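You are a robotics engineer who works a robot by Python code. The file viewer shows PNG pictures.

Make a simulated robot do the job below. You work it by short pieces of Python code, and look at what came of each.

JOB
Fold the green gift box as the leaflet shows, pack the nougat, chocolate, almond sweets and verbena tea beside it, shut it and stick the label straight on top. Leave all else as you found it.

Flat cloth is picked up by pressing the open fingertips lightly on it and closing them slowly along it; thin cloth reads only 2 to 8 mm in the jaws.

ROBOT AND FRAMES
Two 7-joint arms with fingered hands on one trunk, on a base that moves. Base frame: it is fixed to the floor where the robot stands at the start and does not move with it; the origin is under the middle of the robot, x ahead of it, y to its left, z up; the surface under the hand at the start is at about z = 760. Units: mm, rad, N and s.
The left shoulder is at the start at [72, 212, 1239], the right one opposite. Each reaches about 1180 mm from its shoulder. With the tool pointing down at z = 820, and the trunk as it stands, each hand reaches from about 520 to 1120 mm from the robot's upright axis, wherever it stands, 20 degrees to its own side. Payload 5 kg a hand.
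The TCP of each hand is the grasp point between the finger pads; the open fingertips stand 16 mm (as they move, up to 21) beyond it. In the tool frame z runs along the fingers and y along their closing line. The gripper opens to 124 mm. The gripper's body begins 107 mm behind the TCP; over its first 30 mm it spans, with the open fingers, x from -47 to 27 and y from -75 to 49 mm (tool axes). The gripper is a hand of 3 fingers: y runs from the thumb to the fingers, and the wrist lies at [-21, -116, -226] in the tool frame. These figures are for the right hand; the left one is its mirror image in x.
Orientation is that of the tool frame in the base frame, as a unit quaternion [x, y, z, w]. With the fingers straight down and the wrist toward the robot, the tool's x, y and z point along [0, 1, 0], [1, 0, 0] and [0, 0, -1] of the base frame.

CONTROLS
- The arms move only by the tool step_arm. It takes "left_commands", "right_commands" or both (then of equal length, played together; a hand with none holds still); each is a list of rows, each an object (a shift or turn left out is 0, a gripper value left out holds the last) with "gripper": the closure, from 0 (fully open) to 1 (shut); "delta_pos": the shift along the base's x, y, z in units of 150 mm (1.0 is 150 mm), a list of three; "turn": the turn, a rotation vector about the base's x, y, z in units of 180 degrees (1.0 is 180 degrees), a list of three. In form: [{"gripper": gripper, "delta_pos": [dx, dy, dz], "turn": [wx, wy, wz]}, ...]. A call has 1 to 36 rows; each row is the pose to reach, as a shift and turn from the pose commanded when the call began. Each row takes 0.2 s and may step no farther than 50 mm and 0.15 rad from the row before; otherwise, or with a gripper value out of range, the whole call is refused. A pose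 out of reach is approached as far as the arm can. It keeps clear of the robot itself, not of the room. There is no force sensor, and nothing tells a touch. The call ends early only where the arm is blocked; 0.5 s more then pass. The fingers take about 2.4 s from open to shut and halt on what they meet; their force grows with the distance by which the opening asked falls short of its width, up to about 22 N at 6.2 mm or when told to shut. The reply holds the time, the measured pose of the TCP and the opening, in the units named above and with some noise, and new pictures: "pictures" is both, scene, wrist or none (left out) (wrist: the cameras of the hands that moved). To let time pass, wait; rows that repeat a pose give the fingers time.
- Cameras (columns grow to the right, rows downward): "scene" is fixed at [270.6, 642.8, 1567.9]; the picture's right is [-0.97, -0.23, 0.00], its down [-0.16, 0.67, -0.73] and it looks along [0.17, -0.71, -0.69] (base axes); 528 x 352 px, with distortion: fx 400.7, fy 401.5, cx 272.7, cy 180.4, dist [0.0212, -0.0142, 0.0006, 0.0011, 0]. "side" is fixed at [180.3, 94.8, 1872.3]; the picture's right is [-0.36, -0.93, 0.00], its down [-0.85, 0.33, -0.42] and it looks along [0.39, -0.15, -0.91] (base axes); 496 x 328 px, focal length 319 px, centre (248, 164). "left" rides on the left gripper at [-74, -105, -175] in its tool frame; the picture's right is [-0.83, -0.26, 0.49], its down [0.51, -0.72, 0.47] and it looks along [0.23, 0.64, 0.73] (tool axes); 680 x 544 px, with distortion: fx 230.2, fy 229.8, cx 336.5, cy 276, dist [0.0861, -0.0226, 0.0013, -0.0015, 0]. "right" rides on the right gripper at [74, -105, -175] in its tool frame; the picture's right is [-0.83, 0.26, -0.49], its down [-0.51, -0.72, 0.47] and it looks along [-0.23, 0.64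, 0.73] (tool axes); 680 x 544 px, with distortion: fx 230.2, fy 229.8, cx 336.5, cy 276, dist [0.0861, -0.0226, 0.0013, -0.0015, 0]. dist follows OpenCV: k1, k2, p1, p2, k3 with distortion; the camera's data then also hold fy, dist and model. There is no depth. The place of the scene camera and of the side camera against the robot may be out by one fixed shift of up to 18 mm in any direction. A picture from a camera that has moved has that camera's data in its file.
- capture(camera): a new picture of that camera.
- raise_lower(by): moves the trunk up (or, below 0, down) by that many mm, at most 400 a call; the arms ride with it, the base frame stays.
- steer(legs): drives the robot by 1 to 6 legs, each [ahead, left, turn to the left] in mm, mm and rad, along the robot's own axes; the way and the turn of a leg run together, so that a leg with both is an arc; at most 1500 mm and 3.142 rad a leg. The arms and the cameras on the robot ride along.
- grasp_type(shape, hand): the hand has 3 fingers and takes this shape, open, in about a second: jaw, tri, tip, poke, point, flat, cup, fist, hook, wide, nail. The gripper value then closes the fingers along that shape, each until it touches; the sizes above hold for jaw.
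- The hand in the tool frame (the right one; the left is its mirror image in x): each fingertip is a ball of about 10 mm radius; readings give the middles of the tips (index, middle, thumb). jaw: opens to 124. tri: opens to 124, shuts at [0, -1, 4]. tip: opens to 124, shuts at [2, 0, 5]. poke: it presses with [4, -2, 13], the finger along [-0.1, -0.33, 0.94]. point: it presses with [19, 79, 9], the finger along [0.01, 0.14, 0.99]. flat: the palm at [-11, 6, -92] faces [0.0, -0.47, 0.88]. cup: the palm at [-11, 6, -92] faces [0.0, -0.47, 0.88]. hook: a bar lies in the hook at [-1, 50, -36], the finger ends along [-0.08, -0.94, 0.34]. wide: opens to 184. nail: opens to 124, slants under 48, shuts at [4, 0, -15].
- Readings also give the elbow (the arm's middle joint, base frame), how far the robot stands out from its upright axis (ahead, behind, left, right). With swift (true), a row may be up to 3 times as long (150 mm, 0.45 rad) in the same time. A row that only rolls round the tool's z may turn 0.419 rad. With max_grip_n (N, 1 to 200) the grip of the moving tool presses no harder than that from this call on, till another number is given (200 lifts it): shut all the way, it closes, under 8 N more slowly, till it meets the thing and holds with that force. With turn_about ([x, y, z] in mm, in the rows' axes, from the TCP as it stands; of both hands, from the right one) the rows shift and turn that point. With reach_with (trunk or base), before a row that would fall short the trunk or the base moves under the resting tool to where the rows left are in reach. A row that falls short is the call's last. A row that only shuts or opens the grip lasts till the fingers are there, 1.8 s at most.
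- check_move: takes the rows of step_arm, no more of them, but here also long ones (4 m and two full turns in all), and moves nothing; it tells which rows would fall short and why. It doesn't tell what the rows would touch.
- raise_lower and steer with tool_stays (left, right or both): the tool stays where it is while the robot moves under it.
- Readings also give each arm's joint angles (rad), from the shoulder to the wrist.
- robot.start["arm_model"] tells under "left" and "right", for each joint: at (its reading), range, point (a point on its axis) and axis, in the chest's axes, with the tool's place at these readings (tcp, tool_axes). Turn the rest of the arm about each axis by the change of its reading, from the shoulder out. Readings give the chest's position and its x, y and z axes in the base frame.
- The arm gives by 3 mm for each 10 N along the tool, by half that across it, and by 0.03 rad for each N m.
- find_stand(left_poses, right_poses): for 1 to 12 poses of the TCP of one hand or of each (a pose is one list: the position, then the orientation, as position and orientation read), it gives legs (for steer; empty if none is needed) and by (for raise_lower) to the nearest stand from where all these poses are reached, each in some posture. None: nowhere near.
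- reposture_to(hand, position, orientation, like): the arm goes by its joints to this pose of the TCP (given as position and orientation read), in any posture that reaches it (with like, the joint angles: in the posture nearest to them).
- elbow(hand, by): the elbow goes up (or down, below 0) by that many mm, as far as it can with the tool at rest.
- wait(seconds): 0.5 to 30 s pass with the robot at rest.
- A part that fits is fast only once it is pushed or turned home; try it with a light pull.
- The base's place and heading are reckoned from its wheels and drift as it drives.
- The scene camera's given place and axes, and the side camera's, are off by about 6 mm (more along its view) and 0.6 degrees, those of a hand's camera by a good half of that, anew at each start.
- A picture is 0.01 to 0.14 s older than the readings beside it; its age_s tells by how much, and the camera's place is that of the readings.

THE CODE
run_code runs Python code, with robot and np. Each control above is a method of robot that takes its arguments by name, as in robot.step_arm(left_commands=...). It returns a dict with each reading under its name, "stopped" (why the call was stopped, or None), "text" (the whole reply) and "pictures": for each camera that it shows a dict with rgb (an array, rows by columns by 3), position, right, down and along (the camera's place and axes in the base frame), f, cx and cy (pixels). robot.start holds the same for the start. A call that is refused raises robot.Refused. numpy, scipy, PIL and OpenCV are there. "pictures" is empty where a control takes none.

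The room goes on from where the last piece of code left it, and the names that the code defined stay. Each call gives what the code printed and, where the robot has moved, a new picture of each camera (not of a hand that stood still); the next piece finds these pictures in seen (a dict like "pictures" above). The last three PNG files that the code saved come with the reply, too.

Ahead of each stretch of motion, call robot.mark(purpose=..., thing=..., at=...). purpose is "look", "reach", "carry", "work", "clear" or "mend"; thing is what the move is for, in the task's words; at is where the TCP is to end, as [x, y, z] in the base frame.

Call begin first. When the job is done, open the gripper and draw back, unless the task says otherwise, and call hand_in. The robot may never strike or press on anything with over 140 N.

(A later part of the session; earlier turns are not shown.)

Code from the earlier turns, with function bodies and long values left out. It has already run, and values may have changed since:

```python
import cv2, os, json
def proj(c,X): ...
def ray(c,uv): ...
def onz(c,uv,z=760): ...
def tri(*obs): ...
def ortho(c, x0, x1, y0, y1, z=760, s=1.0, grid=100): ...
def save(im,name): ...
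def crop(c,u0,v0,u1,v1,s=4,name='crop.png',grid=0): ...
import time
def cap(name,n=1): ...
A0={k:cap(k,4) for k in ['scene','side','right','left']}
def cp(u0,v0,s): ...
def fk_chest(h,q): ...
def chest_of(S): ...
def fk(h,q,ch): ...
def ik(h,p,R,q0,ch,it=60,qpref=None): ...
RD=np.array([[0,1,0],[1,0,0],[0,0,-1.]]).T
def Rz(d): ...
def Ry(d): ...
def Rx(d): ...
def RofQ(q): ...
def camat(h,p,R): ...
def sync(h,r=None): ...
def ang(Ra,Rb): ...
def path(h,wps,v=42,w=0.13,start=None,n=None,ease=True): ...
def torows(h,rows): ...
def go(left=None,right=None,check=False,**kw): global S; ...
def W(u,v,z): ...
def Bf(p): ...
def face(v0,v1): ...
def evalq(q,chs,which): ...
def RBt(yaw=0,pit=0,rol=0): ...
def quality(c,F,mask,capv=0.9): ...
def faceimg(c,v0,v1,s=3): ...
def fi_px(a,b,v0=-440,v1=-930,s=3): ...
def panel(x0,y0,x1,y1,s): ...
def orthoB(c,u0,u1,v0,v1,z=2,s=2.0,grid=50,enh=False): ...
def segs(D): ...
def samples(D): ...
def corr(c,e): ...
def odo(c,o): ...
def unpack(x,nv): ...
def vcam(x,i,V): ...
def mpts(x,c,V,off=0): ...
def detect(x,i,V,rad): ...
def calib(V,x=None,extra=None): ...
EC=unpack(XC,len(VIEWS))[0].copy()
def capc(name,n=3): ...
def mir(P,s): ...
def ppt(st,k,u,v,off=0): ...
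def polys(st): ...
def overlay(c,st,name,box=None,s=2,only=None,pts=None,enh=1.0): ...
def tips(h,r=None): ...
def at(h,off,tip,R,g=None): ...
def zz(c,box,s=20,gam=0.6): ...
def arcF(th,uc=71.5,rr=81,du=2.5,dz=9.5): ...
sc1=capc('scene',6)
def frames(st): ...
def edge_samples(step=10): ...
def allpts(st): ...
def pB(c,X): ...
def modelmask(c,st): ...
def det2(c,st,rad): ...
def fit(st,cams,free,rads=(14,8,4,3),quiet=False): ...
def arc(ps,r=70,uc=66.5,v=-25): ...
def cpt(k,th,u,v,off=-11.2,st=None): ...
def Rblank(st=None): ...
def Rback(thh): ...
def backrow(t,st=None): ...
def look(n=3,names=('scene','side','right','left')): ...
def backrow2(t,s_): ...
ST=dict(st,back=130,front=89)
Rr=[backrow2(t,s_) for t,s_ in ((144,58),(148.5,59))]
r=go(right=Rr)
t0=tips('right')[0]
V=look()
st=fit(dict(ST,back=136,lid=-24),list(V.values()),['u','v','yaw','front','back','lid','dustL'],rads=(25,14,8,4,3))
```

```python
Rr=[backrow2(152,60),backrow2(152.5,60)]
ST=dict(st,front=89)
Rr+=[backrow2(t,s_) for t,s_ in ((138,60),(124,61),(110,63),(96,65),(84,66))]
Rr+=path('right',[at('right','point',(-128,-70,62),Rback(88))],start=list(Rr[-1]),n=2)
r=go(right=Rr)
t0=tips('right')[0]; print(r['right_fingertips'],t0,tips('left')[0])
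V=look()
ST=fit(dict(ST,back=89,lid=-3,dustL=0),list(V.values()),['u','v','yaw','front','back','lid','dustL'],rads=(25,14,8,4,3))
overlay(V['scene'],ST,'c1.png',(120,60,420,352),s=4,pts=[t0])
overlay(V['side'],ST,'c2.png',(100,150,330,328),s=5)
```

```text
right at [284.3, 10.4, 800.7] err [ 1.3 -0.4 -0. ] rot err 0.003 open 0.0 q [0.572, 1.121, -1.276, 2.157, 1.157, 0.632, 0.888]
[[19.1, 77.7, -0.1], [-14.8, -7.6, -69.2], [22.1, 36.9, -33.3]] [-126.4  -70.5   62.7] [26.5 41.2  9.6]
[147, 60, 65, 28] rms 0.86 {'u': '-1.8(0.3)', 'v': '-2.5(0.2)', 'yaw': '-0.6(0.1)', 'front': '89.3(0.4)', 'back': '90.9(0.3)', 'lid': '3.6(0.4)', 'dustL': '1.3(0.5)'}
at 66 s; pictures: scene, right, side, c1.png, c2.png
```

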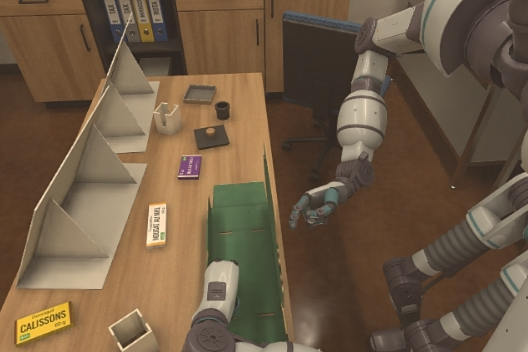

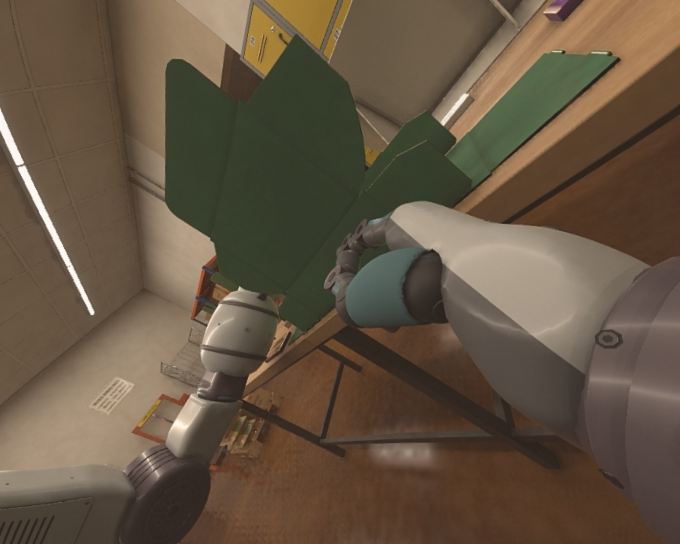

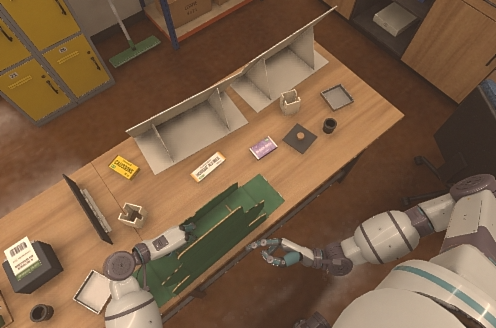

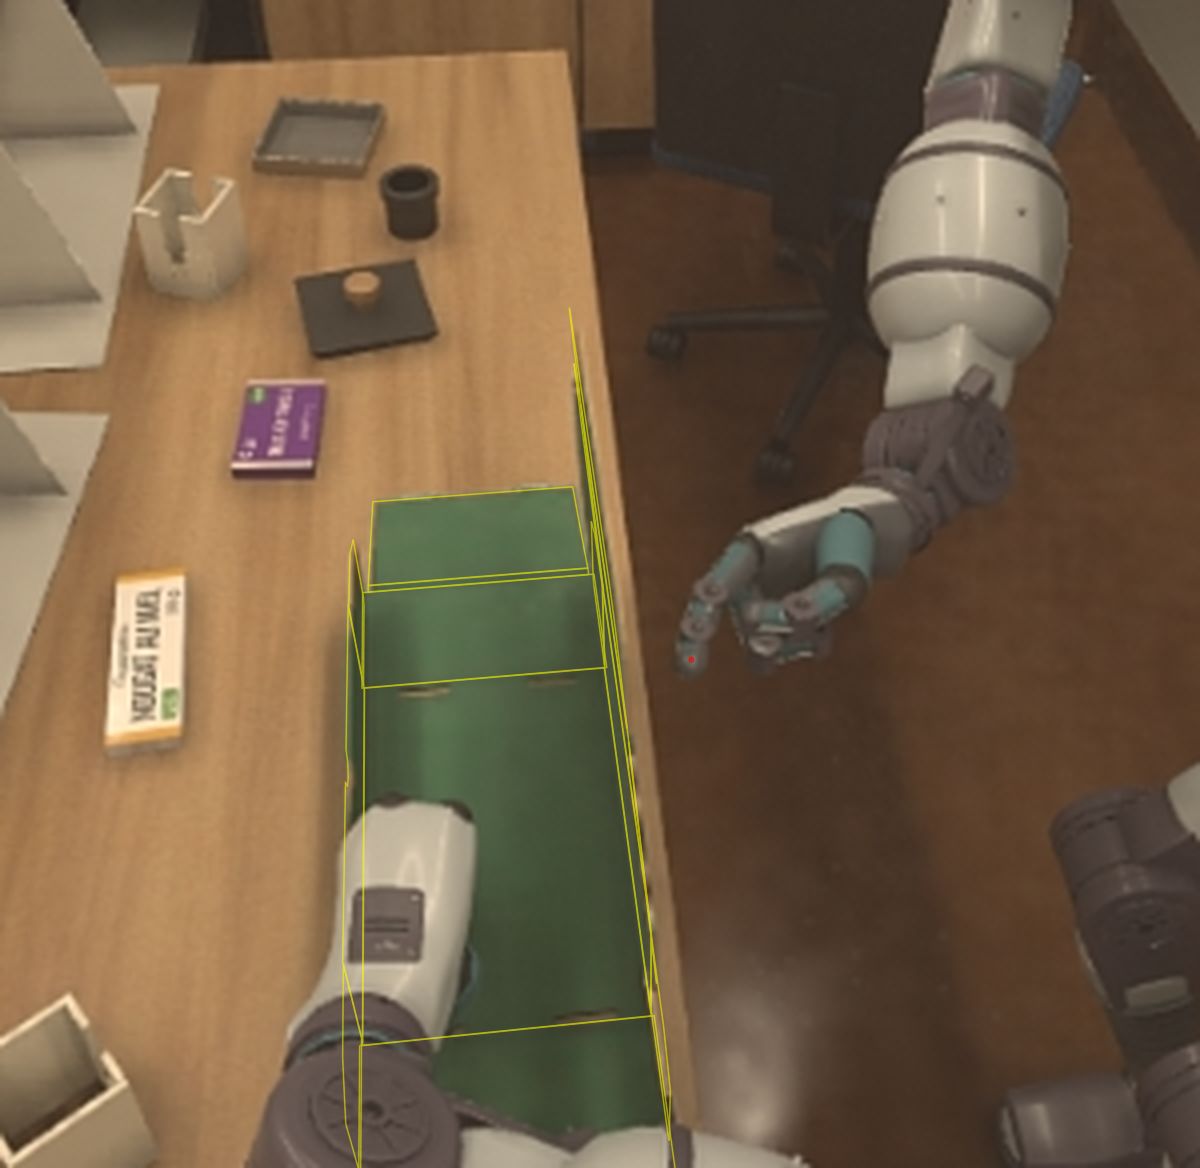

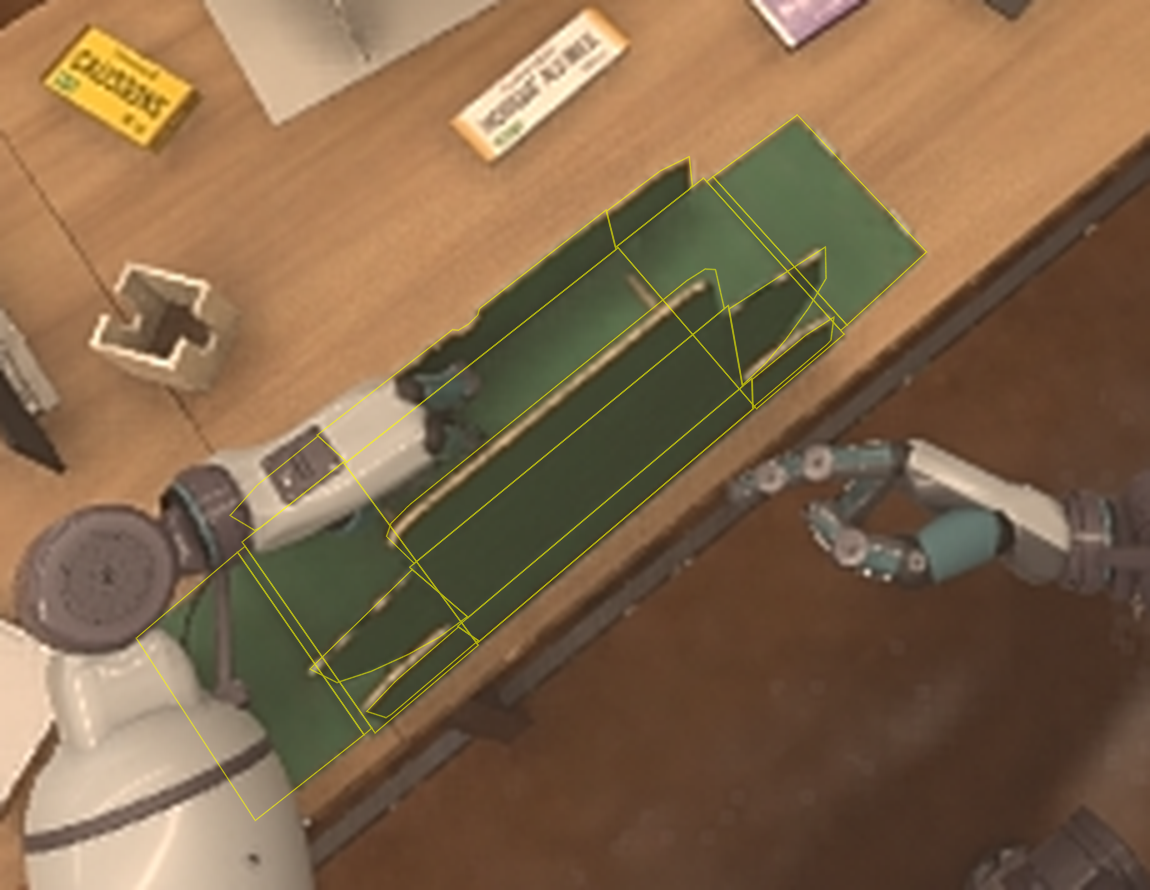

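```python
ST.update(lid=1,dustL=0)
def earrow(h,k,t,st=None,hh=54,s_=None,off=-11.2):
    st=st or ST; sg=1 if k[-1]=='L' else -1; fb=1 if k[3]=='F' else -1
    s_=np.interp(t,[0,140],[63,52]) if s_ is None else s_
    tip=cpt(k,t,fb*(76.5+hh),sg*(118+s_),off=off,st=st)
    if fb<0: yaw=np.interp(t,[40,130],[90,106]); tilt=np.interp(t,[55,125],[38,18])
    else: yaw=np.interp(t,[0,130],[95,95]); tilt=np.interp(t,[0,125],[25,18])
    return at(h,'poke',tip,Rblank(st)@Rz(-sg*yaw)@Ry(-tilt)@RD,0)
R1=path('right',[at('right','point',(-150,-170,75),Rback(90)),at('right','poke',(-150,-320,100),RBt(90,-38))],w=0.14)
R2=path('right',[at('right','poke',(-112,-215,62),RBt(90,-38)),earrow('right','earBR',-6)],start=R1[-1])
sw=[earrow('right','earBR',t) for t in (8,22,38,54,70,86,102,116,128,137,142)]
r=go(right=R1+R2+sw,check=True)
print(len(R1),len(R2))
if 'every row' in r['text']:
    robot.mark(purpose="reach",thing="green gift box: back right ear",at=R2[-1][0].tolist())
    r=go(right=R1)
    r=robot.grasp_type(shape='poke',hand='right'); S=r
    r=go(right=R2); print(tips('right'),Bf(r['right_elbow']))
    V=look()
    ST=fit(ST,list(V.values()),['u','v','yaw','front','back','lid'])
    overlay(V['scene'],ST,'c1.png',(120,60,420,352),s=4,pts=[tips('right')[0]])
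    overlay(V['right'],ST,'c2.png',s=2,pts=[tips('right')[0]],enh=1.5)
```

```text
every row is in reach
right fingertips at the last pose, as now bent (base frame): [[394.0, 94.0, 842.0], [480.0, 29.0, 881.0], [419.0, 51.0, 860.0]]
17 5
right at [425.8, -217.6, 861.5] err [-0.2 -1.8 -0.6] rot err 0.005 open 0.0 q [0.923, 1.539, -1.051, 1.939, -0.267, 1.045, 1.086]
right at [427.8, -67.9, 817.1] err [-0.8 -0.8 -0.4] rot err 0.005 open 0.0 q [1.051, 1.262, -1.134, 1.962, -0.485, 0.806, 1.311]
[[ -99.3 -181.7   53.9]
 [ -81.4 -222.5   98.7]
 [-104.  -219.3   93.7]] [-398.5 -660.1  338.2]
[120, 45, 45, 30] rms 0.77 {'u': '-2.7(0.2)', 'v': '-2.2(0.2)', 'yaw': '-1.1(0.1)', 'front': '88.6(0.4)', 'back': '93.7(0.3)', 'lid': '-1.1(0.3)'}
at 73 s; pictures: scene, right, side, c1.png, c2.png
```

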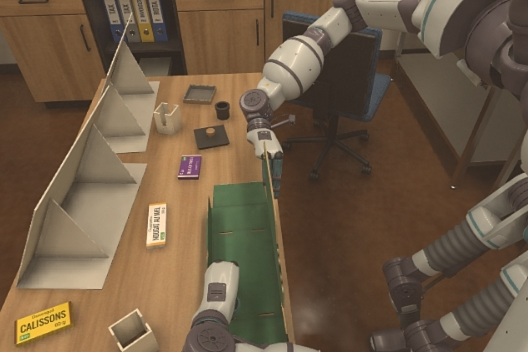

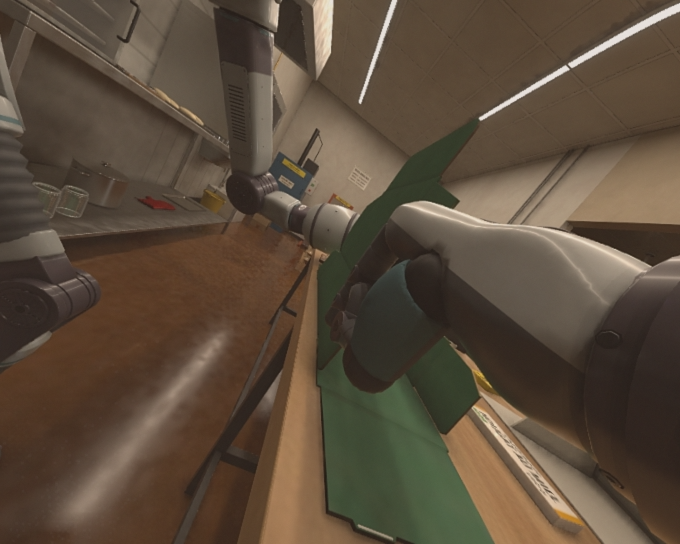

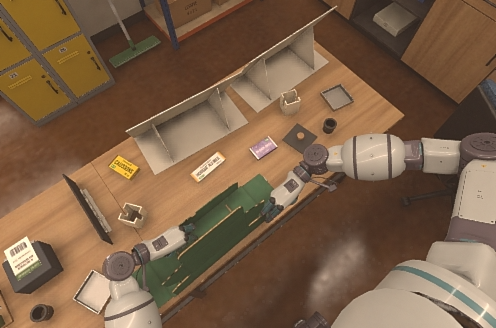

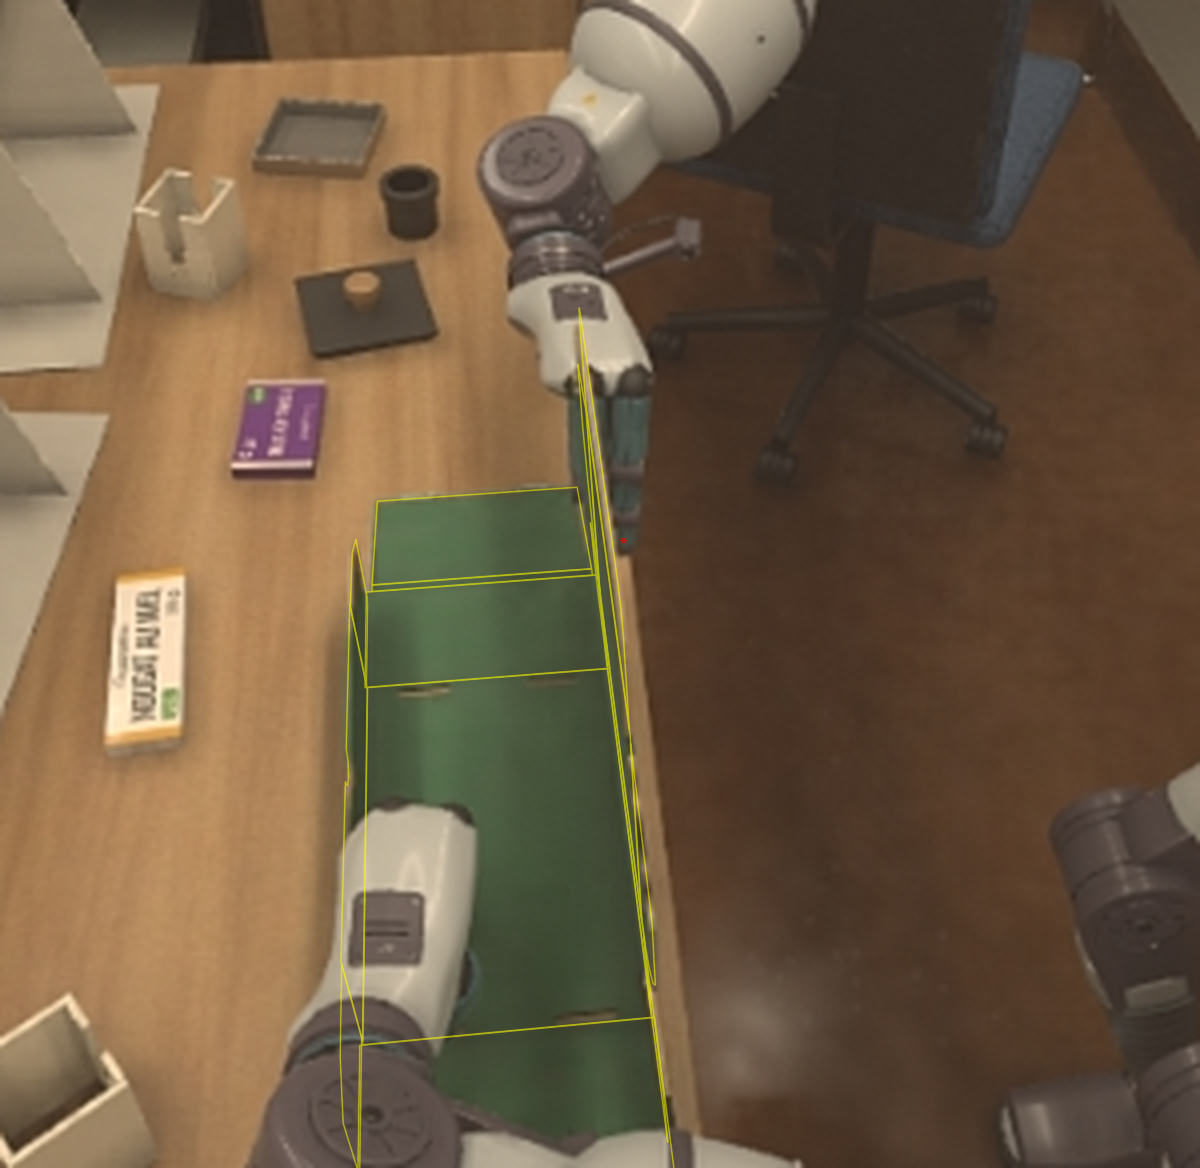

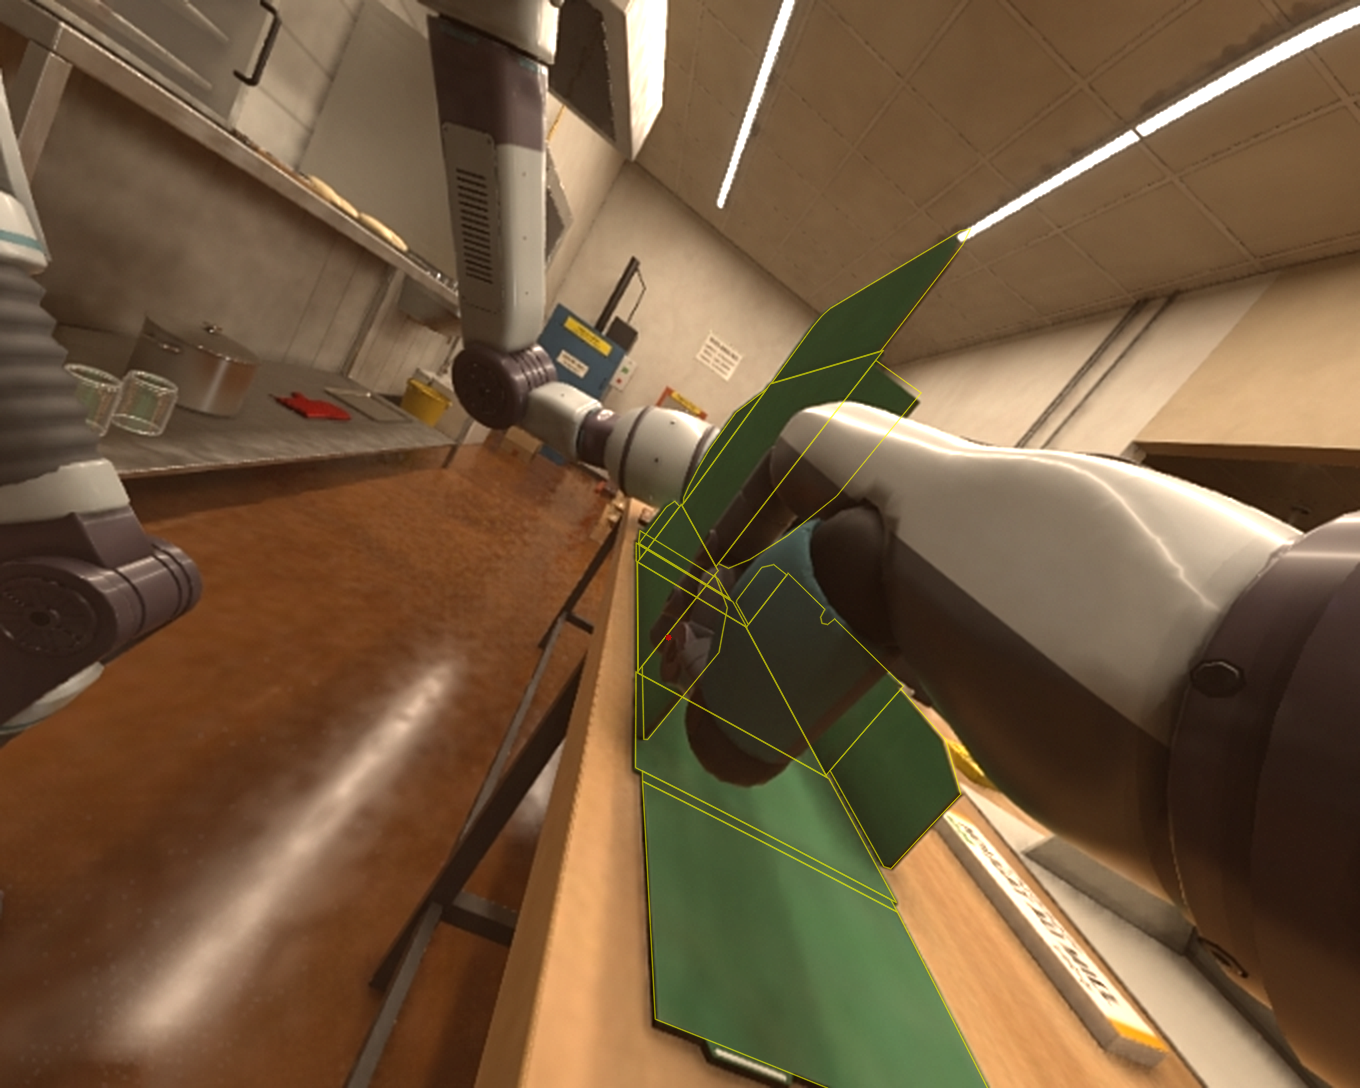

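```python
ST.update(back=91)
sw=[earrow('right','earBR',t) for t in (6,20,36,52,68,84,100,114,126,135,140)]
robot.mark(purpose="work",thing="green gift box: fold the back right ear in",at=sw[-1][0].tolist())
r=go(right=sw); t0=tips('right')[0]; print(t0,cpt('earBR',140,-130.5,-170),tips('left')[0])
V=look()
st=fit(dict(ST,earBR=138),list(V.values()),['u','v','yaw','front','back','lid'])
overlay(V['scene'],st,'c1.png',(180,140,320,300),s=7,pts=[t0],enh=1.6)
overlay(V['right'],st,'c2.png',s=2,pts=[t0],enh=1.8)
overlay(V['left'],st,'c3.png',(250,100,600,400),s=3.5,pts=[t0],enh=1.8)
```

```text
right at [456.5, 39.7, 819.2] err [ 4.2 -3.9  1.6] rot err 0.036 open 0.0 q [1.45, 0.967, -1.354, 1.88, -1.0, 0.946, 1.794]
[-36.1 -94.7  55.9] [-37.9 -86.9  54.4] [27.1 37.   9.7]
[10, 5, 1, 3] rms 0.60 {'u': '-3.1(1.2)', 'v': '-17.5(1.7)', 'yaw': '-2.1(0.3)', 'front': '87.6(1.4)', 'back': '78.3(1.3)', 'lid': '17.8(1.9)'}
at 76 s; pictures: scene, right, side, c1.png, c2.png, c3.png
```

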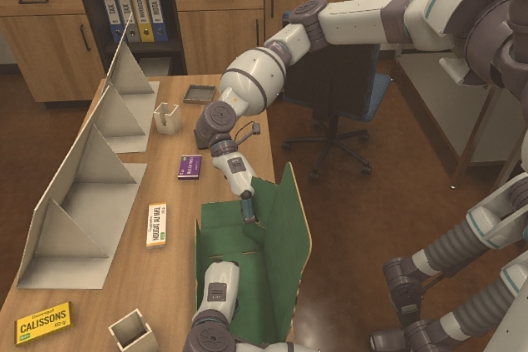

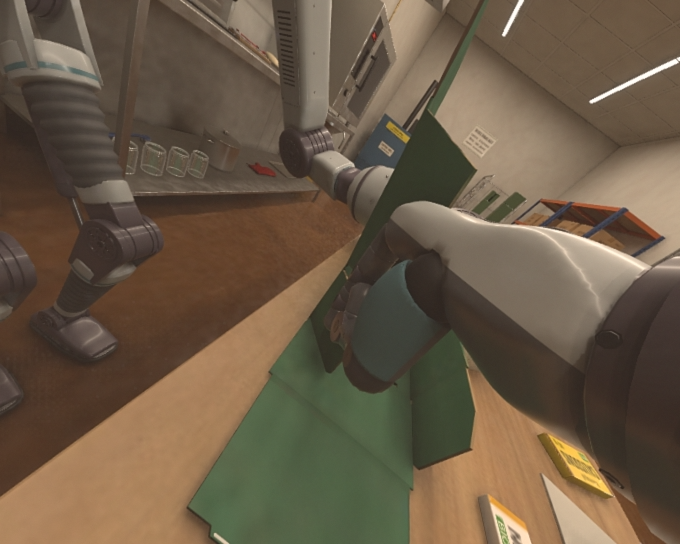

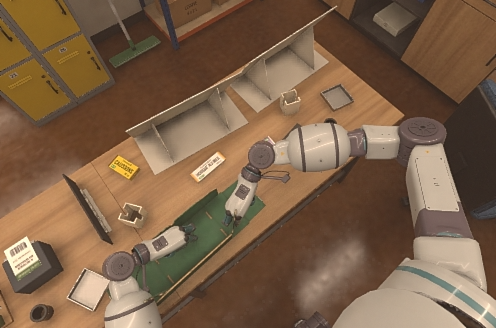

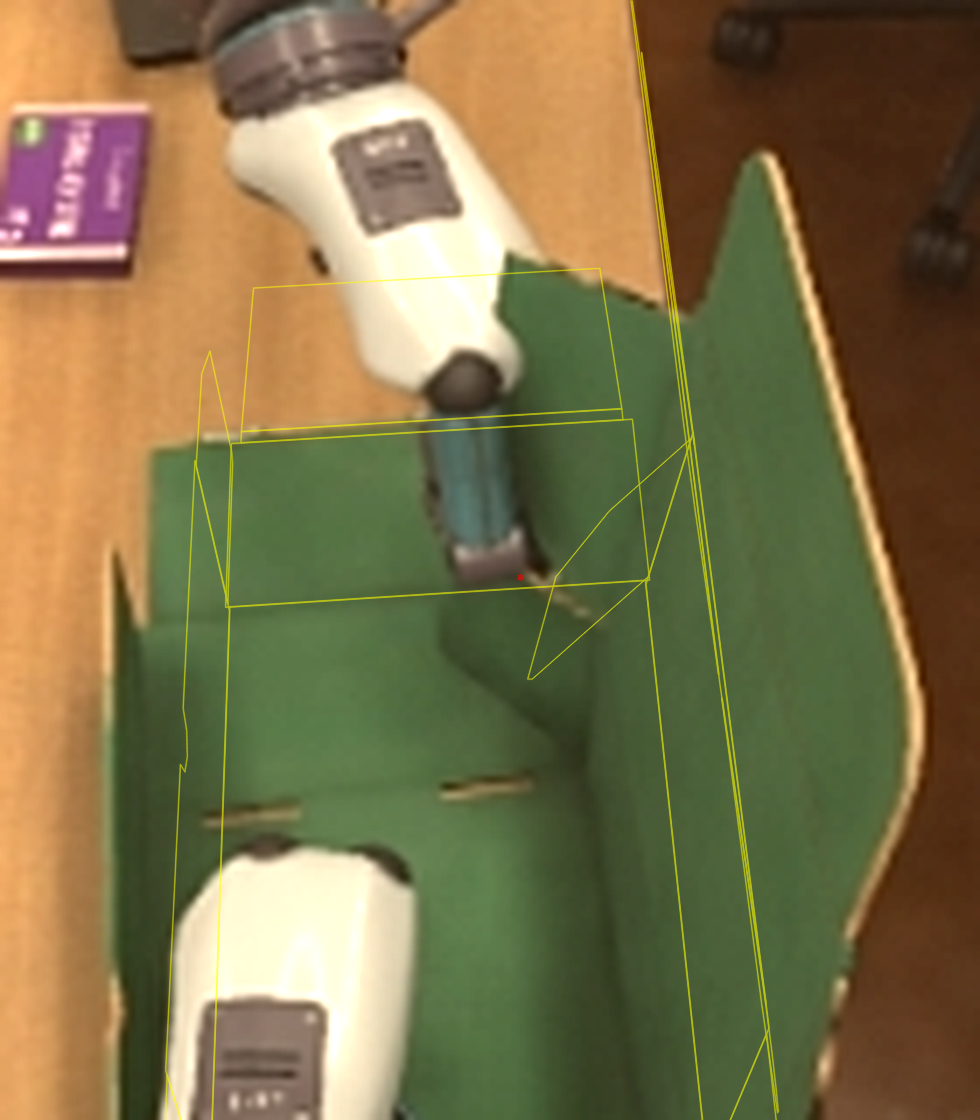

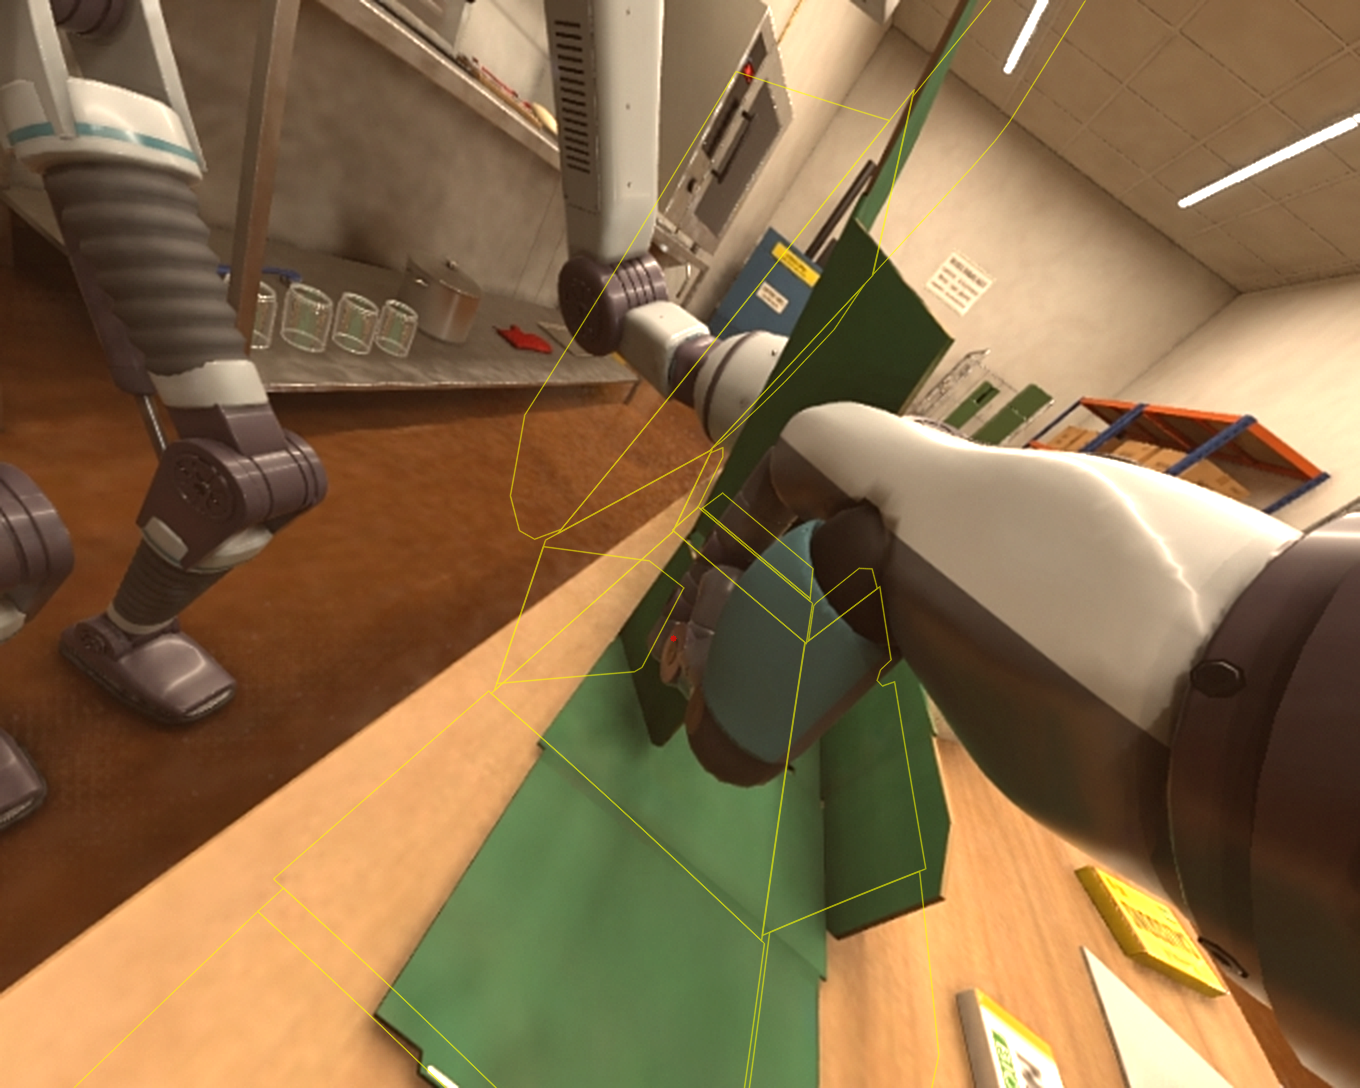

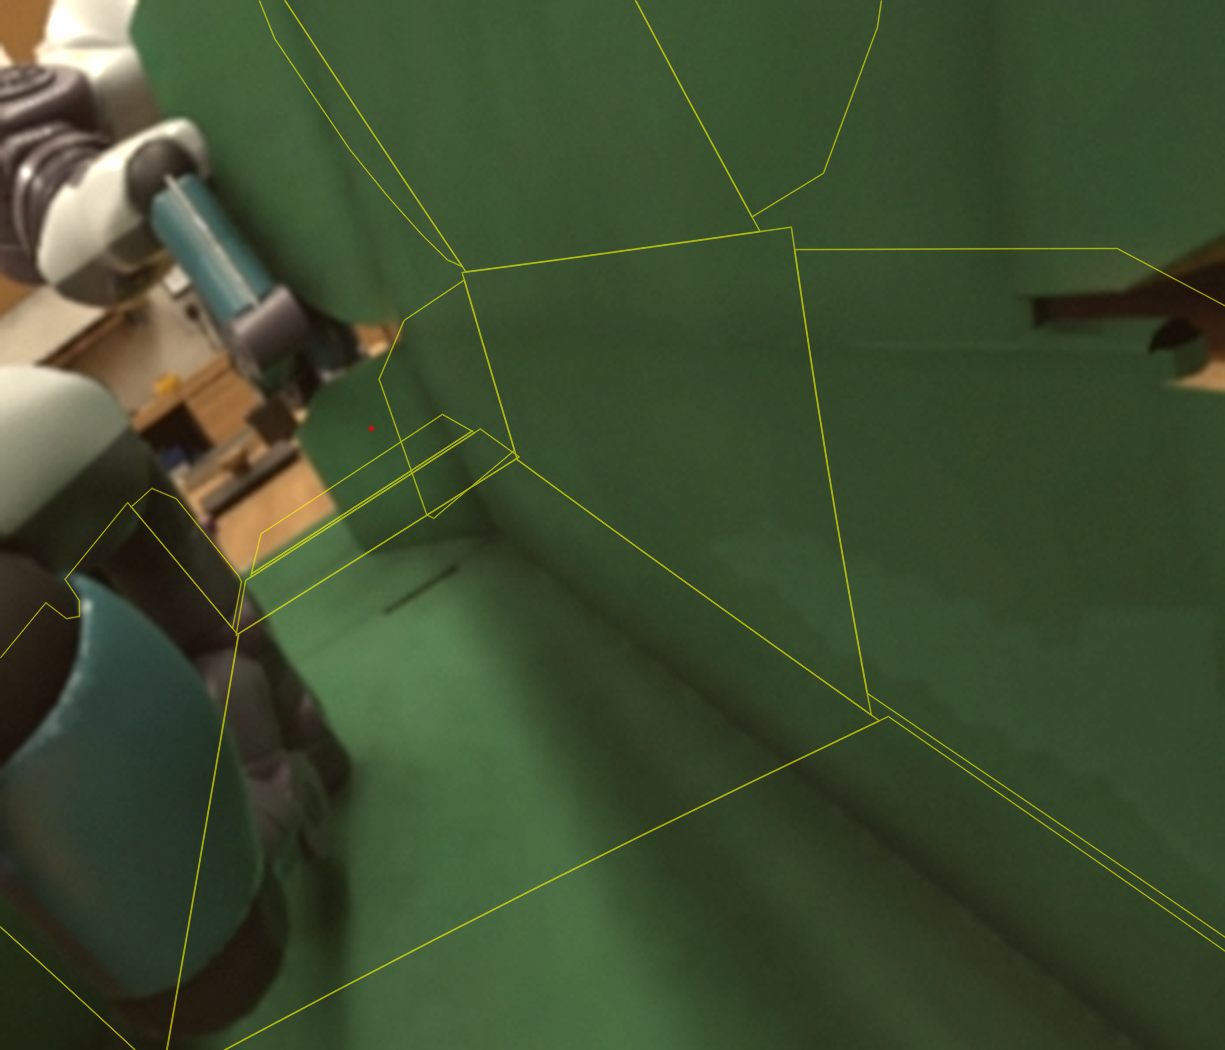

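```python
V=look()
best=None
for u_,v_,y_ in [(15,65,7),(10,70,9),(20,60,5)]:
    st=fit(dict(ST,u=u_,v=v_,yaw=y_,earBR=60,back=88,lid=-15,dustR=45,front=89),list(V.values()),['u','v','yaw','front','back','lid','dustR'],rads=(30,20,12,8,4,3))
    n=sum(len(det2(c,st,3)) for c in V.values())
    if best is None or n>best[0]: best=(n,st)
st=best[1]
overlay(V['scene'],st,'c1.png',(160,100,340,352),s=4.5,pts=[t0],enh=1.6)
overlay(V['right'],st,'c2.png',s=2,pts=[t0],enh=1.8)
overlay(V['side'],st,'c3.png',(40,150,330,328),s=5)
```

```text
[65, 36, 36, 3] rms 0.83 {'u': '18.6(0.4)', 'v': '66.7(0.2)', 'yaw': '1.5(0.1)', 'front': '88.3(0.3)', 'back': '85.5(0.5)', 'lid': '-6.3(0.6)', 'dustR': '45.9(2.1)'}
[65, 36, 36, 3] rms 0.83 {'u': '18.6(0.4)', 'v': '66.7(0.2)', 'yaw': '1.5(0.1)', 'front': '88.3(0.3)', 'back': '85.5(0.5)', 'lid': '-6.3(0.6)', 'dustR': '45.8(2.1)'}
[62, 29, 35, 3] rms 0.79 {'u': '19.2(0.4)', 'v': '66.7(0.2)', 'yaw': '1.3(0.1)', 'front': '88.6(0.3)', 'back': '84.7(0.5)', 'lid': '-5.3(0.6)', 'dustR': '45.8(2.1)'}
at 76 s; pictures: c1.png, c2.png, c3.png
```

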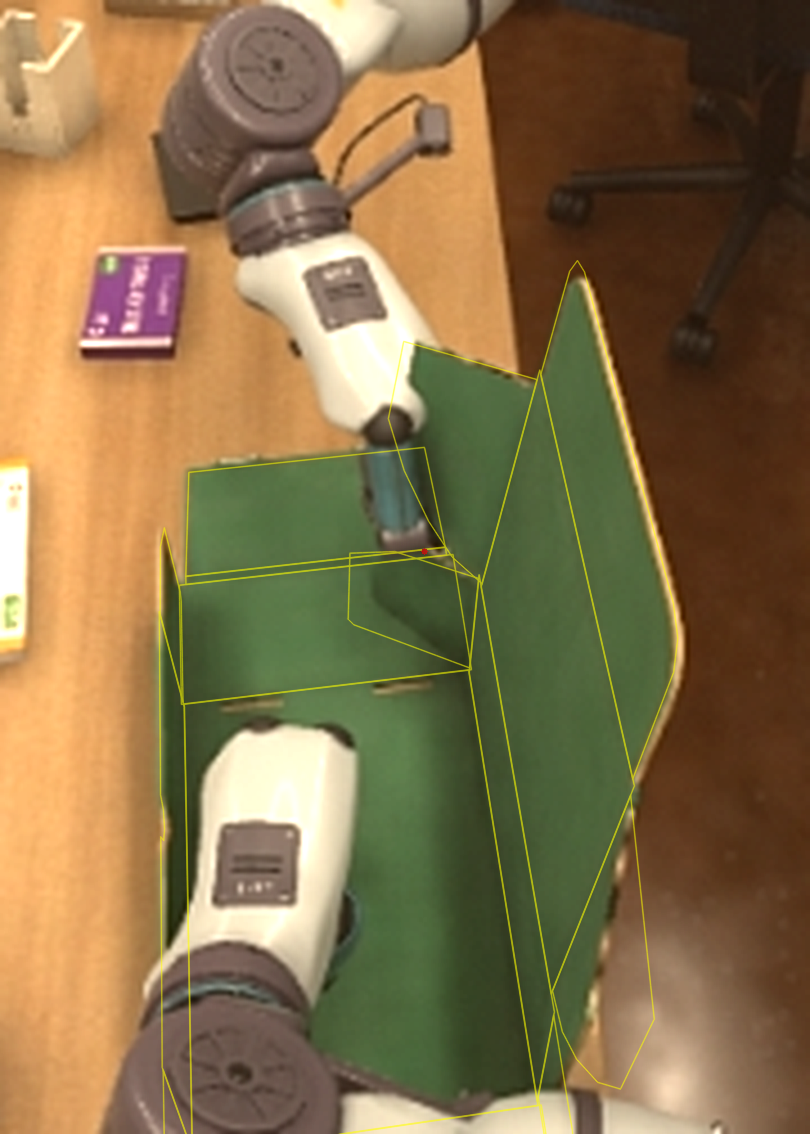

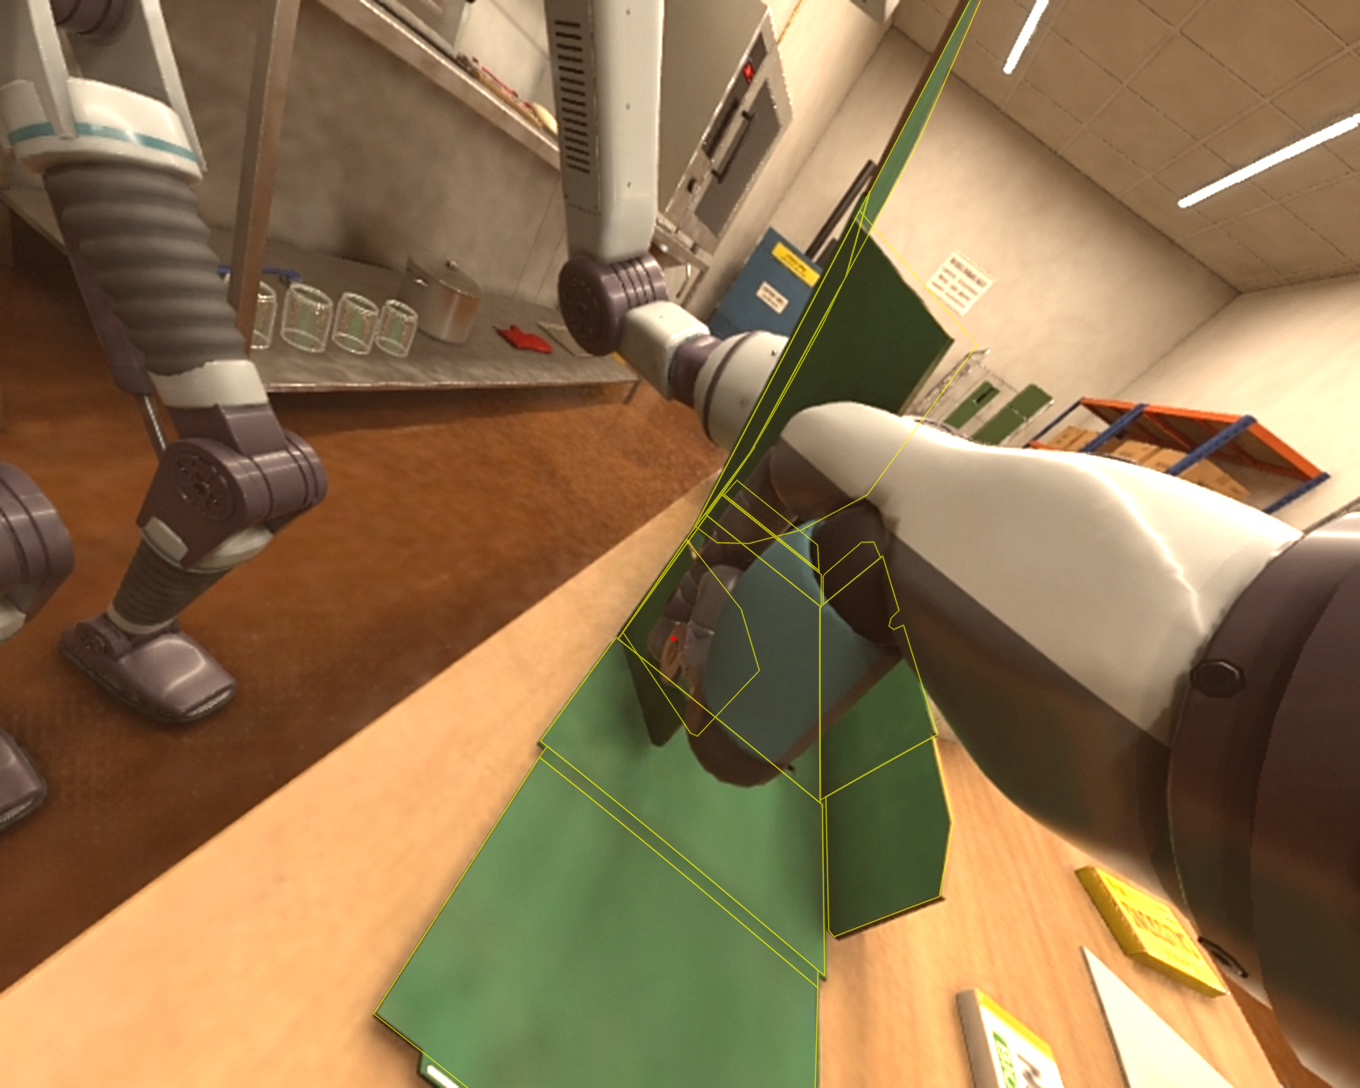

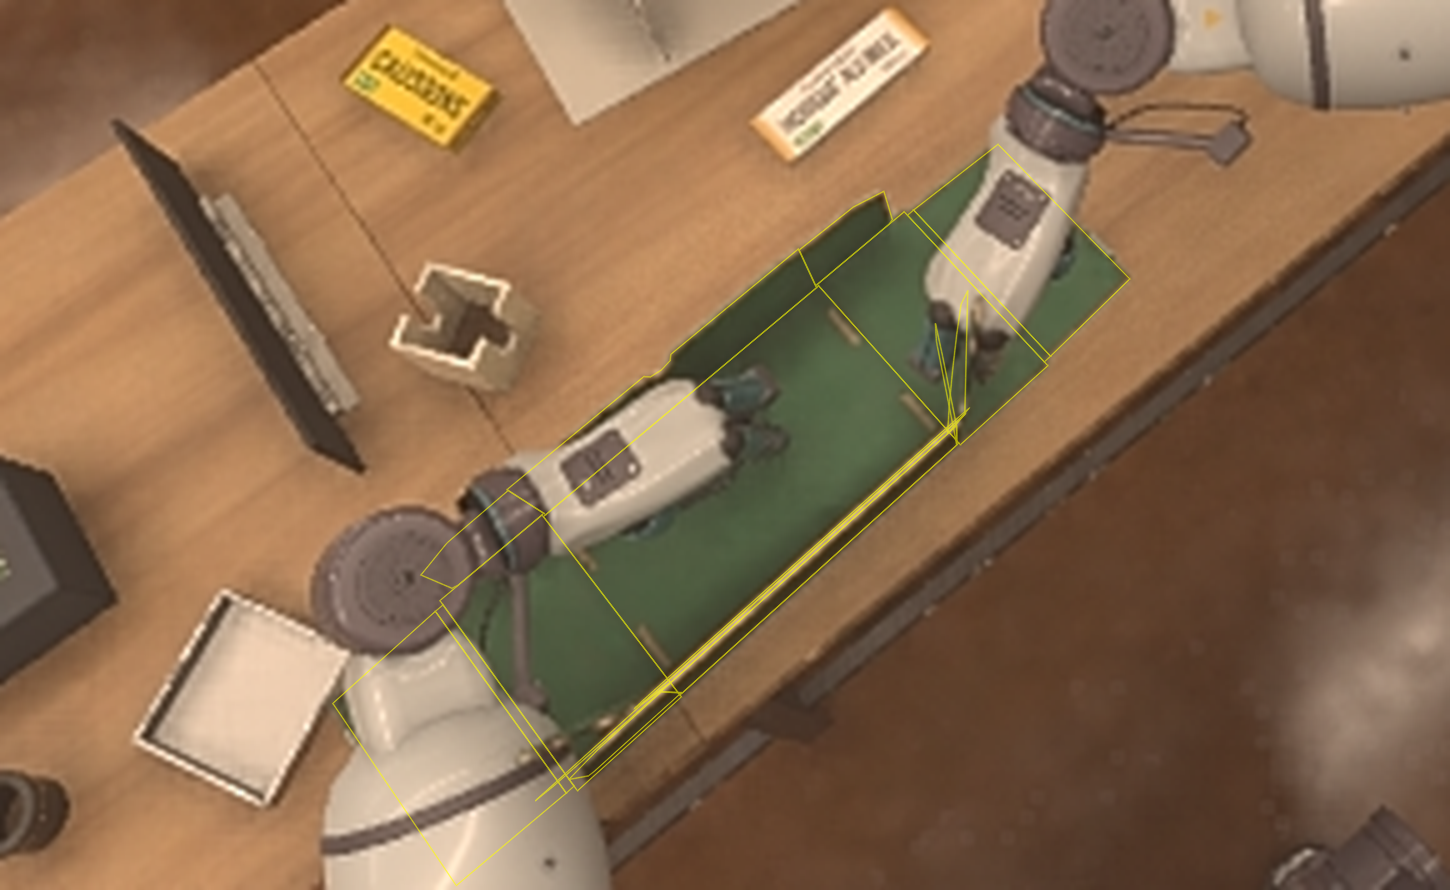

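```python
ST=dict(st,earBR=42,dustR=40)
def toTool(h,X,r=None):
    r=r or S; return RofQ(r[h+'_orientation']).T@(X-np.array(r[h+'_position']))
a_=cp(160,100,4.5); b_=cp(40,150,5)
for nm,h,a,b in [('R mid MCP','right',(388,425),(942,315)),('R mid PIP','right',(403,537),(925,365)),('R cam','right',(432,128),(1228,143)),('R wristcap','right',(277,66),(1105,33)),('R plate','right',(345,293),(1012,208)),('L plate','left',(258,864),(600,467)),('L wristcap','left',(240,1073),(408,577)),('L idx MCP','left',(338,738),(730,440))]:
    X,e=tri((V['scene'],a_(*a)),(V['side'],b_(*b))); print(nm,toTool(h,X),e)
def toolview(c,p,R,x=0,s=3,name=None):
    ys=np.arange(-200,130,1/s); zs=np.arange(-300,30,1/s); Z,Y=np.meshgrid(zs,ys,indexing='ij')
    uv=np.nan_to_num(proj(c,p+np.stack([np.full_like(Y,x),Y,Z],-1)@R.T),nan=-10).astype(np.float32)
    im=np.ascontiguousarray(cv2.remap(c['rgb'],uv[...,0],uv[...,1],cv2.INTER_CUBIC)); im=np.clip(im*1.4,0,255).astype(np.uint8)
    for y in range(-200,130,25): cv2.line(im,(int((y+200)*s),0),(int((y+200)*s),im.shape[0]),(0,200,200),1); cv2.putText(im,str(y),(int((y+200)*s)+2,12),0,0.4,(255,255,255),1)
    for z in range(-300,30,25): cv2.line(im,(0,int((z+300)*s)),(im.shape[1],int((z+300)*s)),(0,200,200),1); cv2.putText(im,str(z),(2,int((z+300)*s)-2),0,0.4,(255,255,255),1)
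    if name: save(im,name)
    return im
toolview(corr(A0['scene'],EC[2]),np.array(robot.start['right_position']),RofQ(robot.start['right_orientation']),x=3,name='c1.png')
toolview(sc1,np.array([634.5,161.0,804.2]),RofQ([0.561,0.799,-0.178,-0.124]),x=3,name='c2.png')
```

```text
R mid MCP [-13.8  46.3 -99.8] [0.5, 0.5]
R mid PIP [-16.1  45.6 -37. ] [0.0, 0.0]
R cam [  77.  -112.4 -189.8] [0.2, 0.2]
R wristcap [ -10.1  -80.7 -251.6] [0.4, 0.4]
R plate [ -10.7  -13.2 -148.5] [0.2, 0.2]
L plate [  11.8  -15.  -150.8] [0.3, 0.3]
L wristcap [   7.2  -86.2 -249.3] [0.3, 0.3]
L idx MCP [ -17.8   38.7 -102.4] [1.0, 1.0]
at 76 s; pictures: c1.png, c2.png
```

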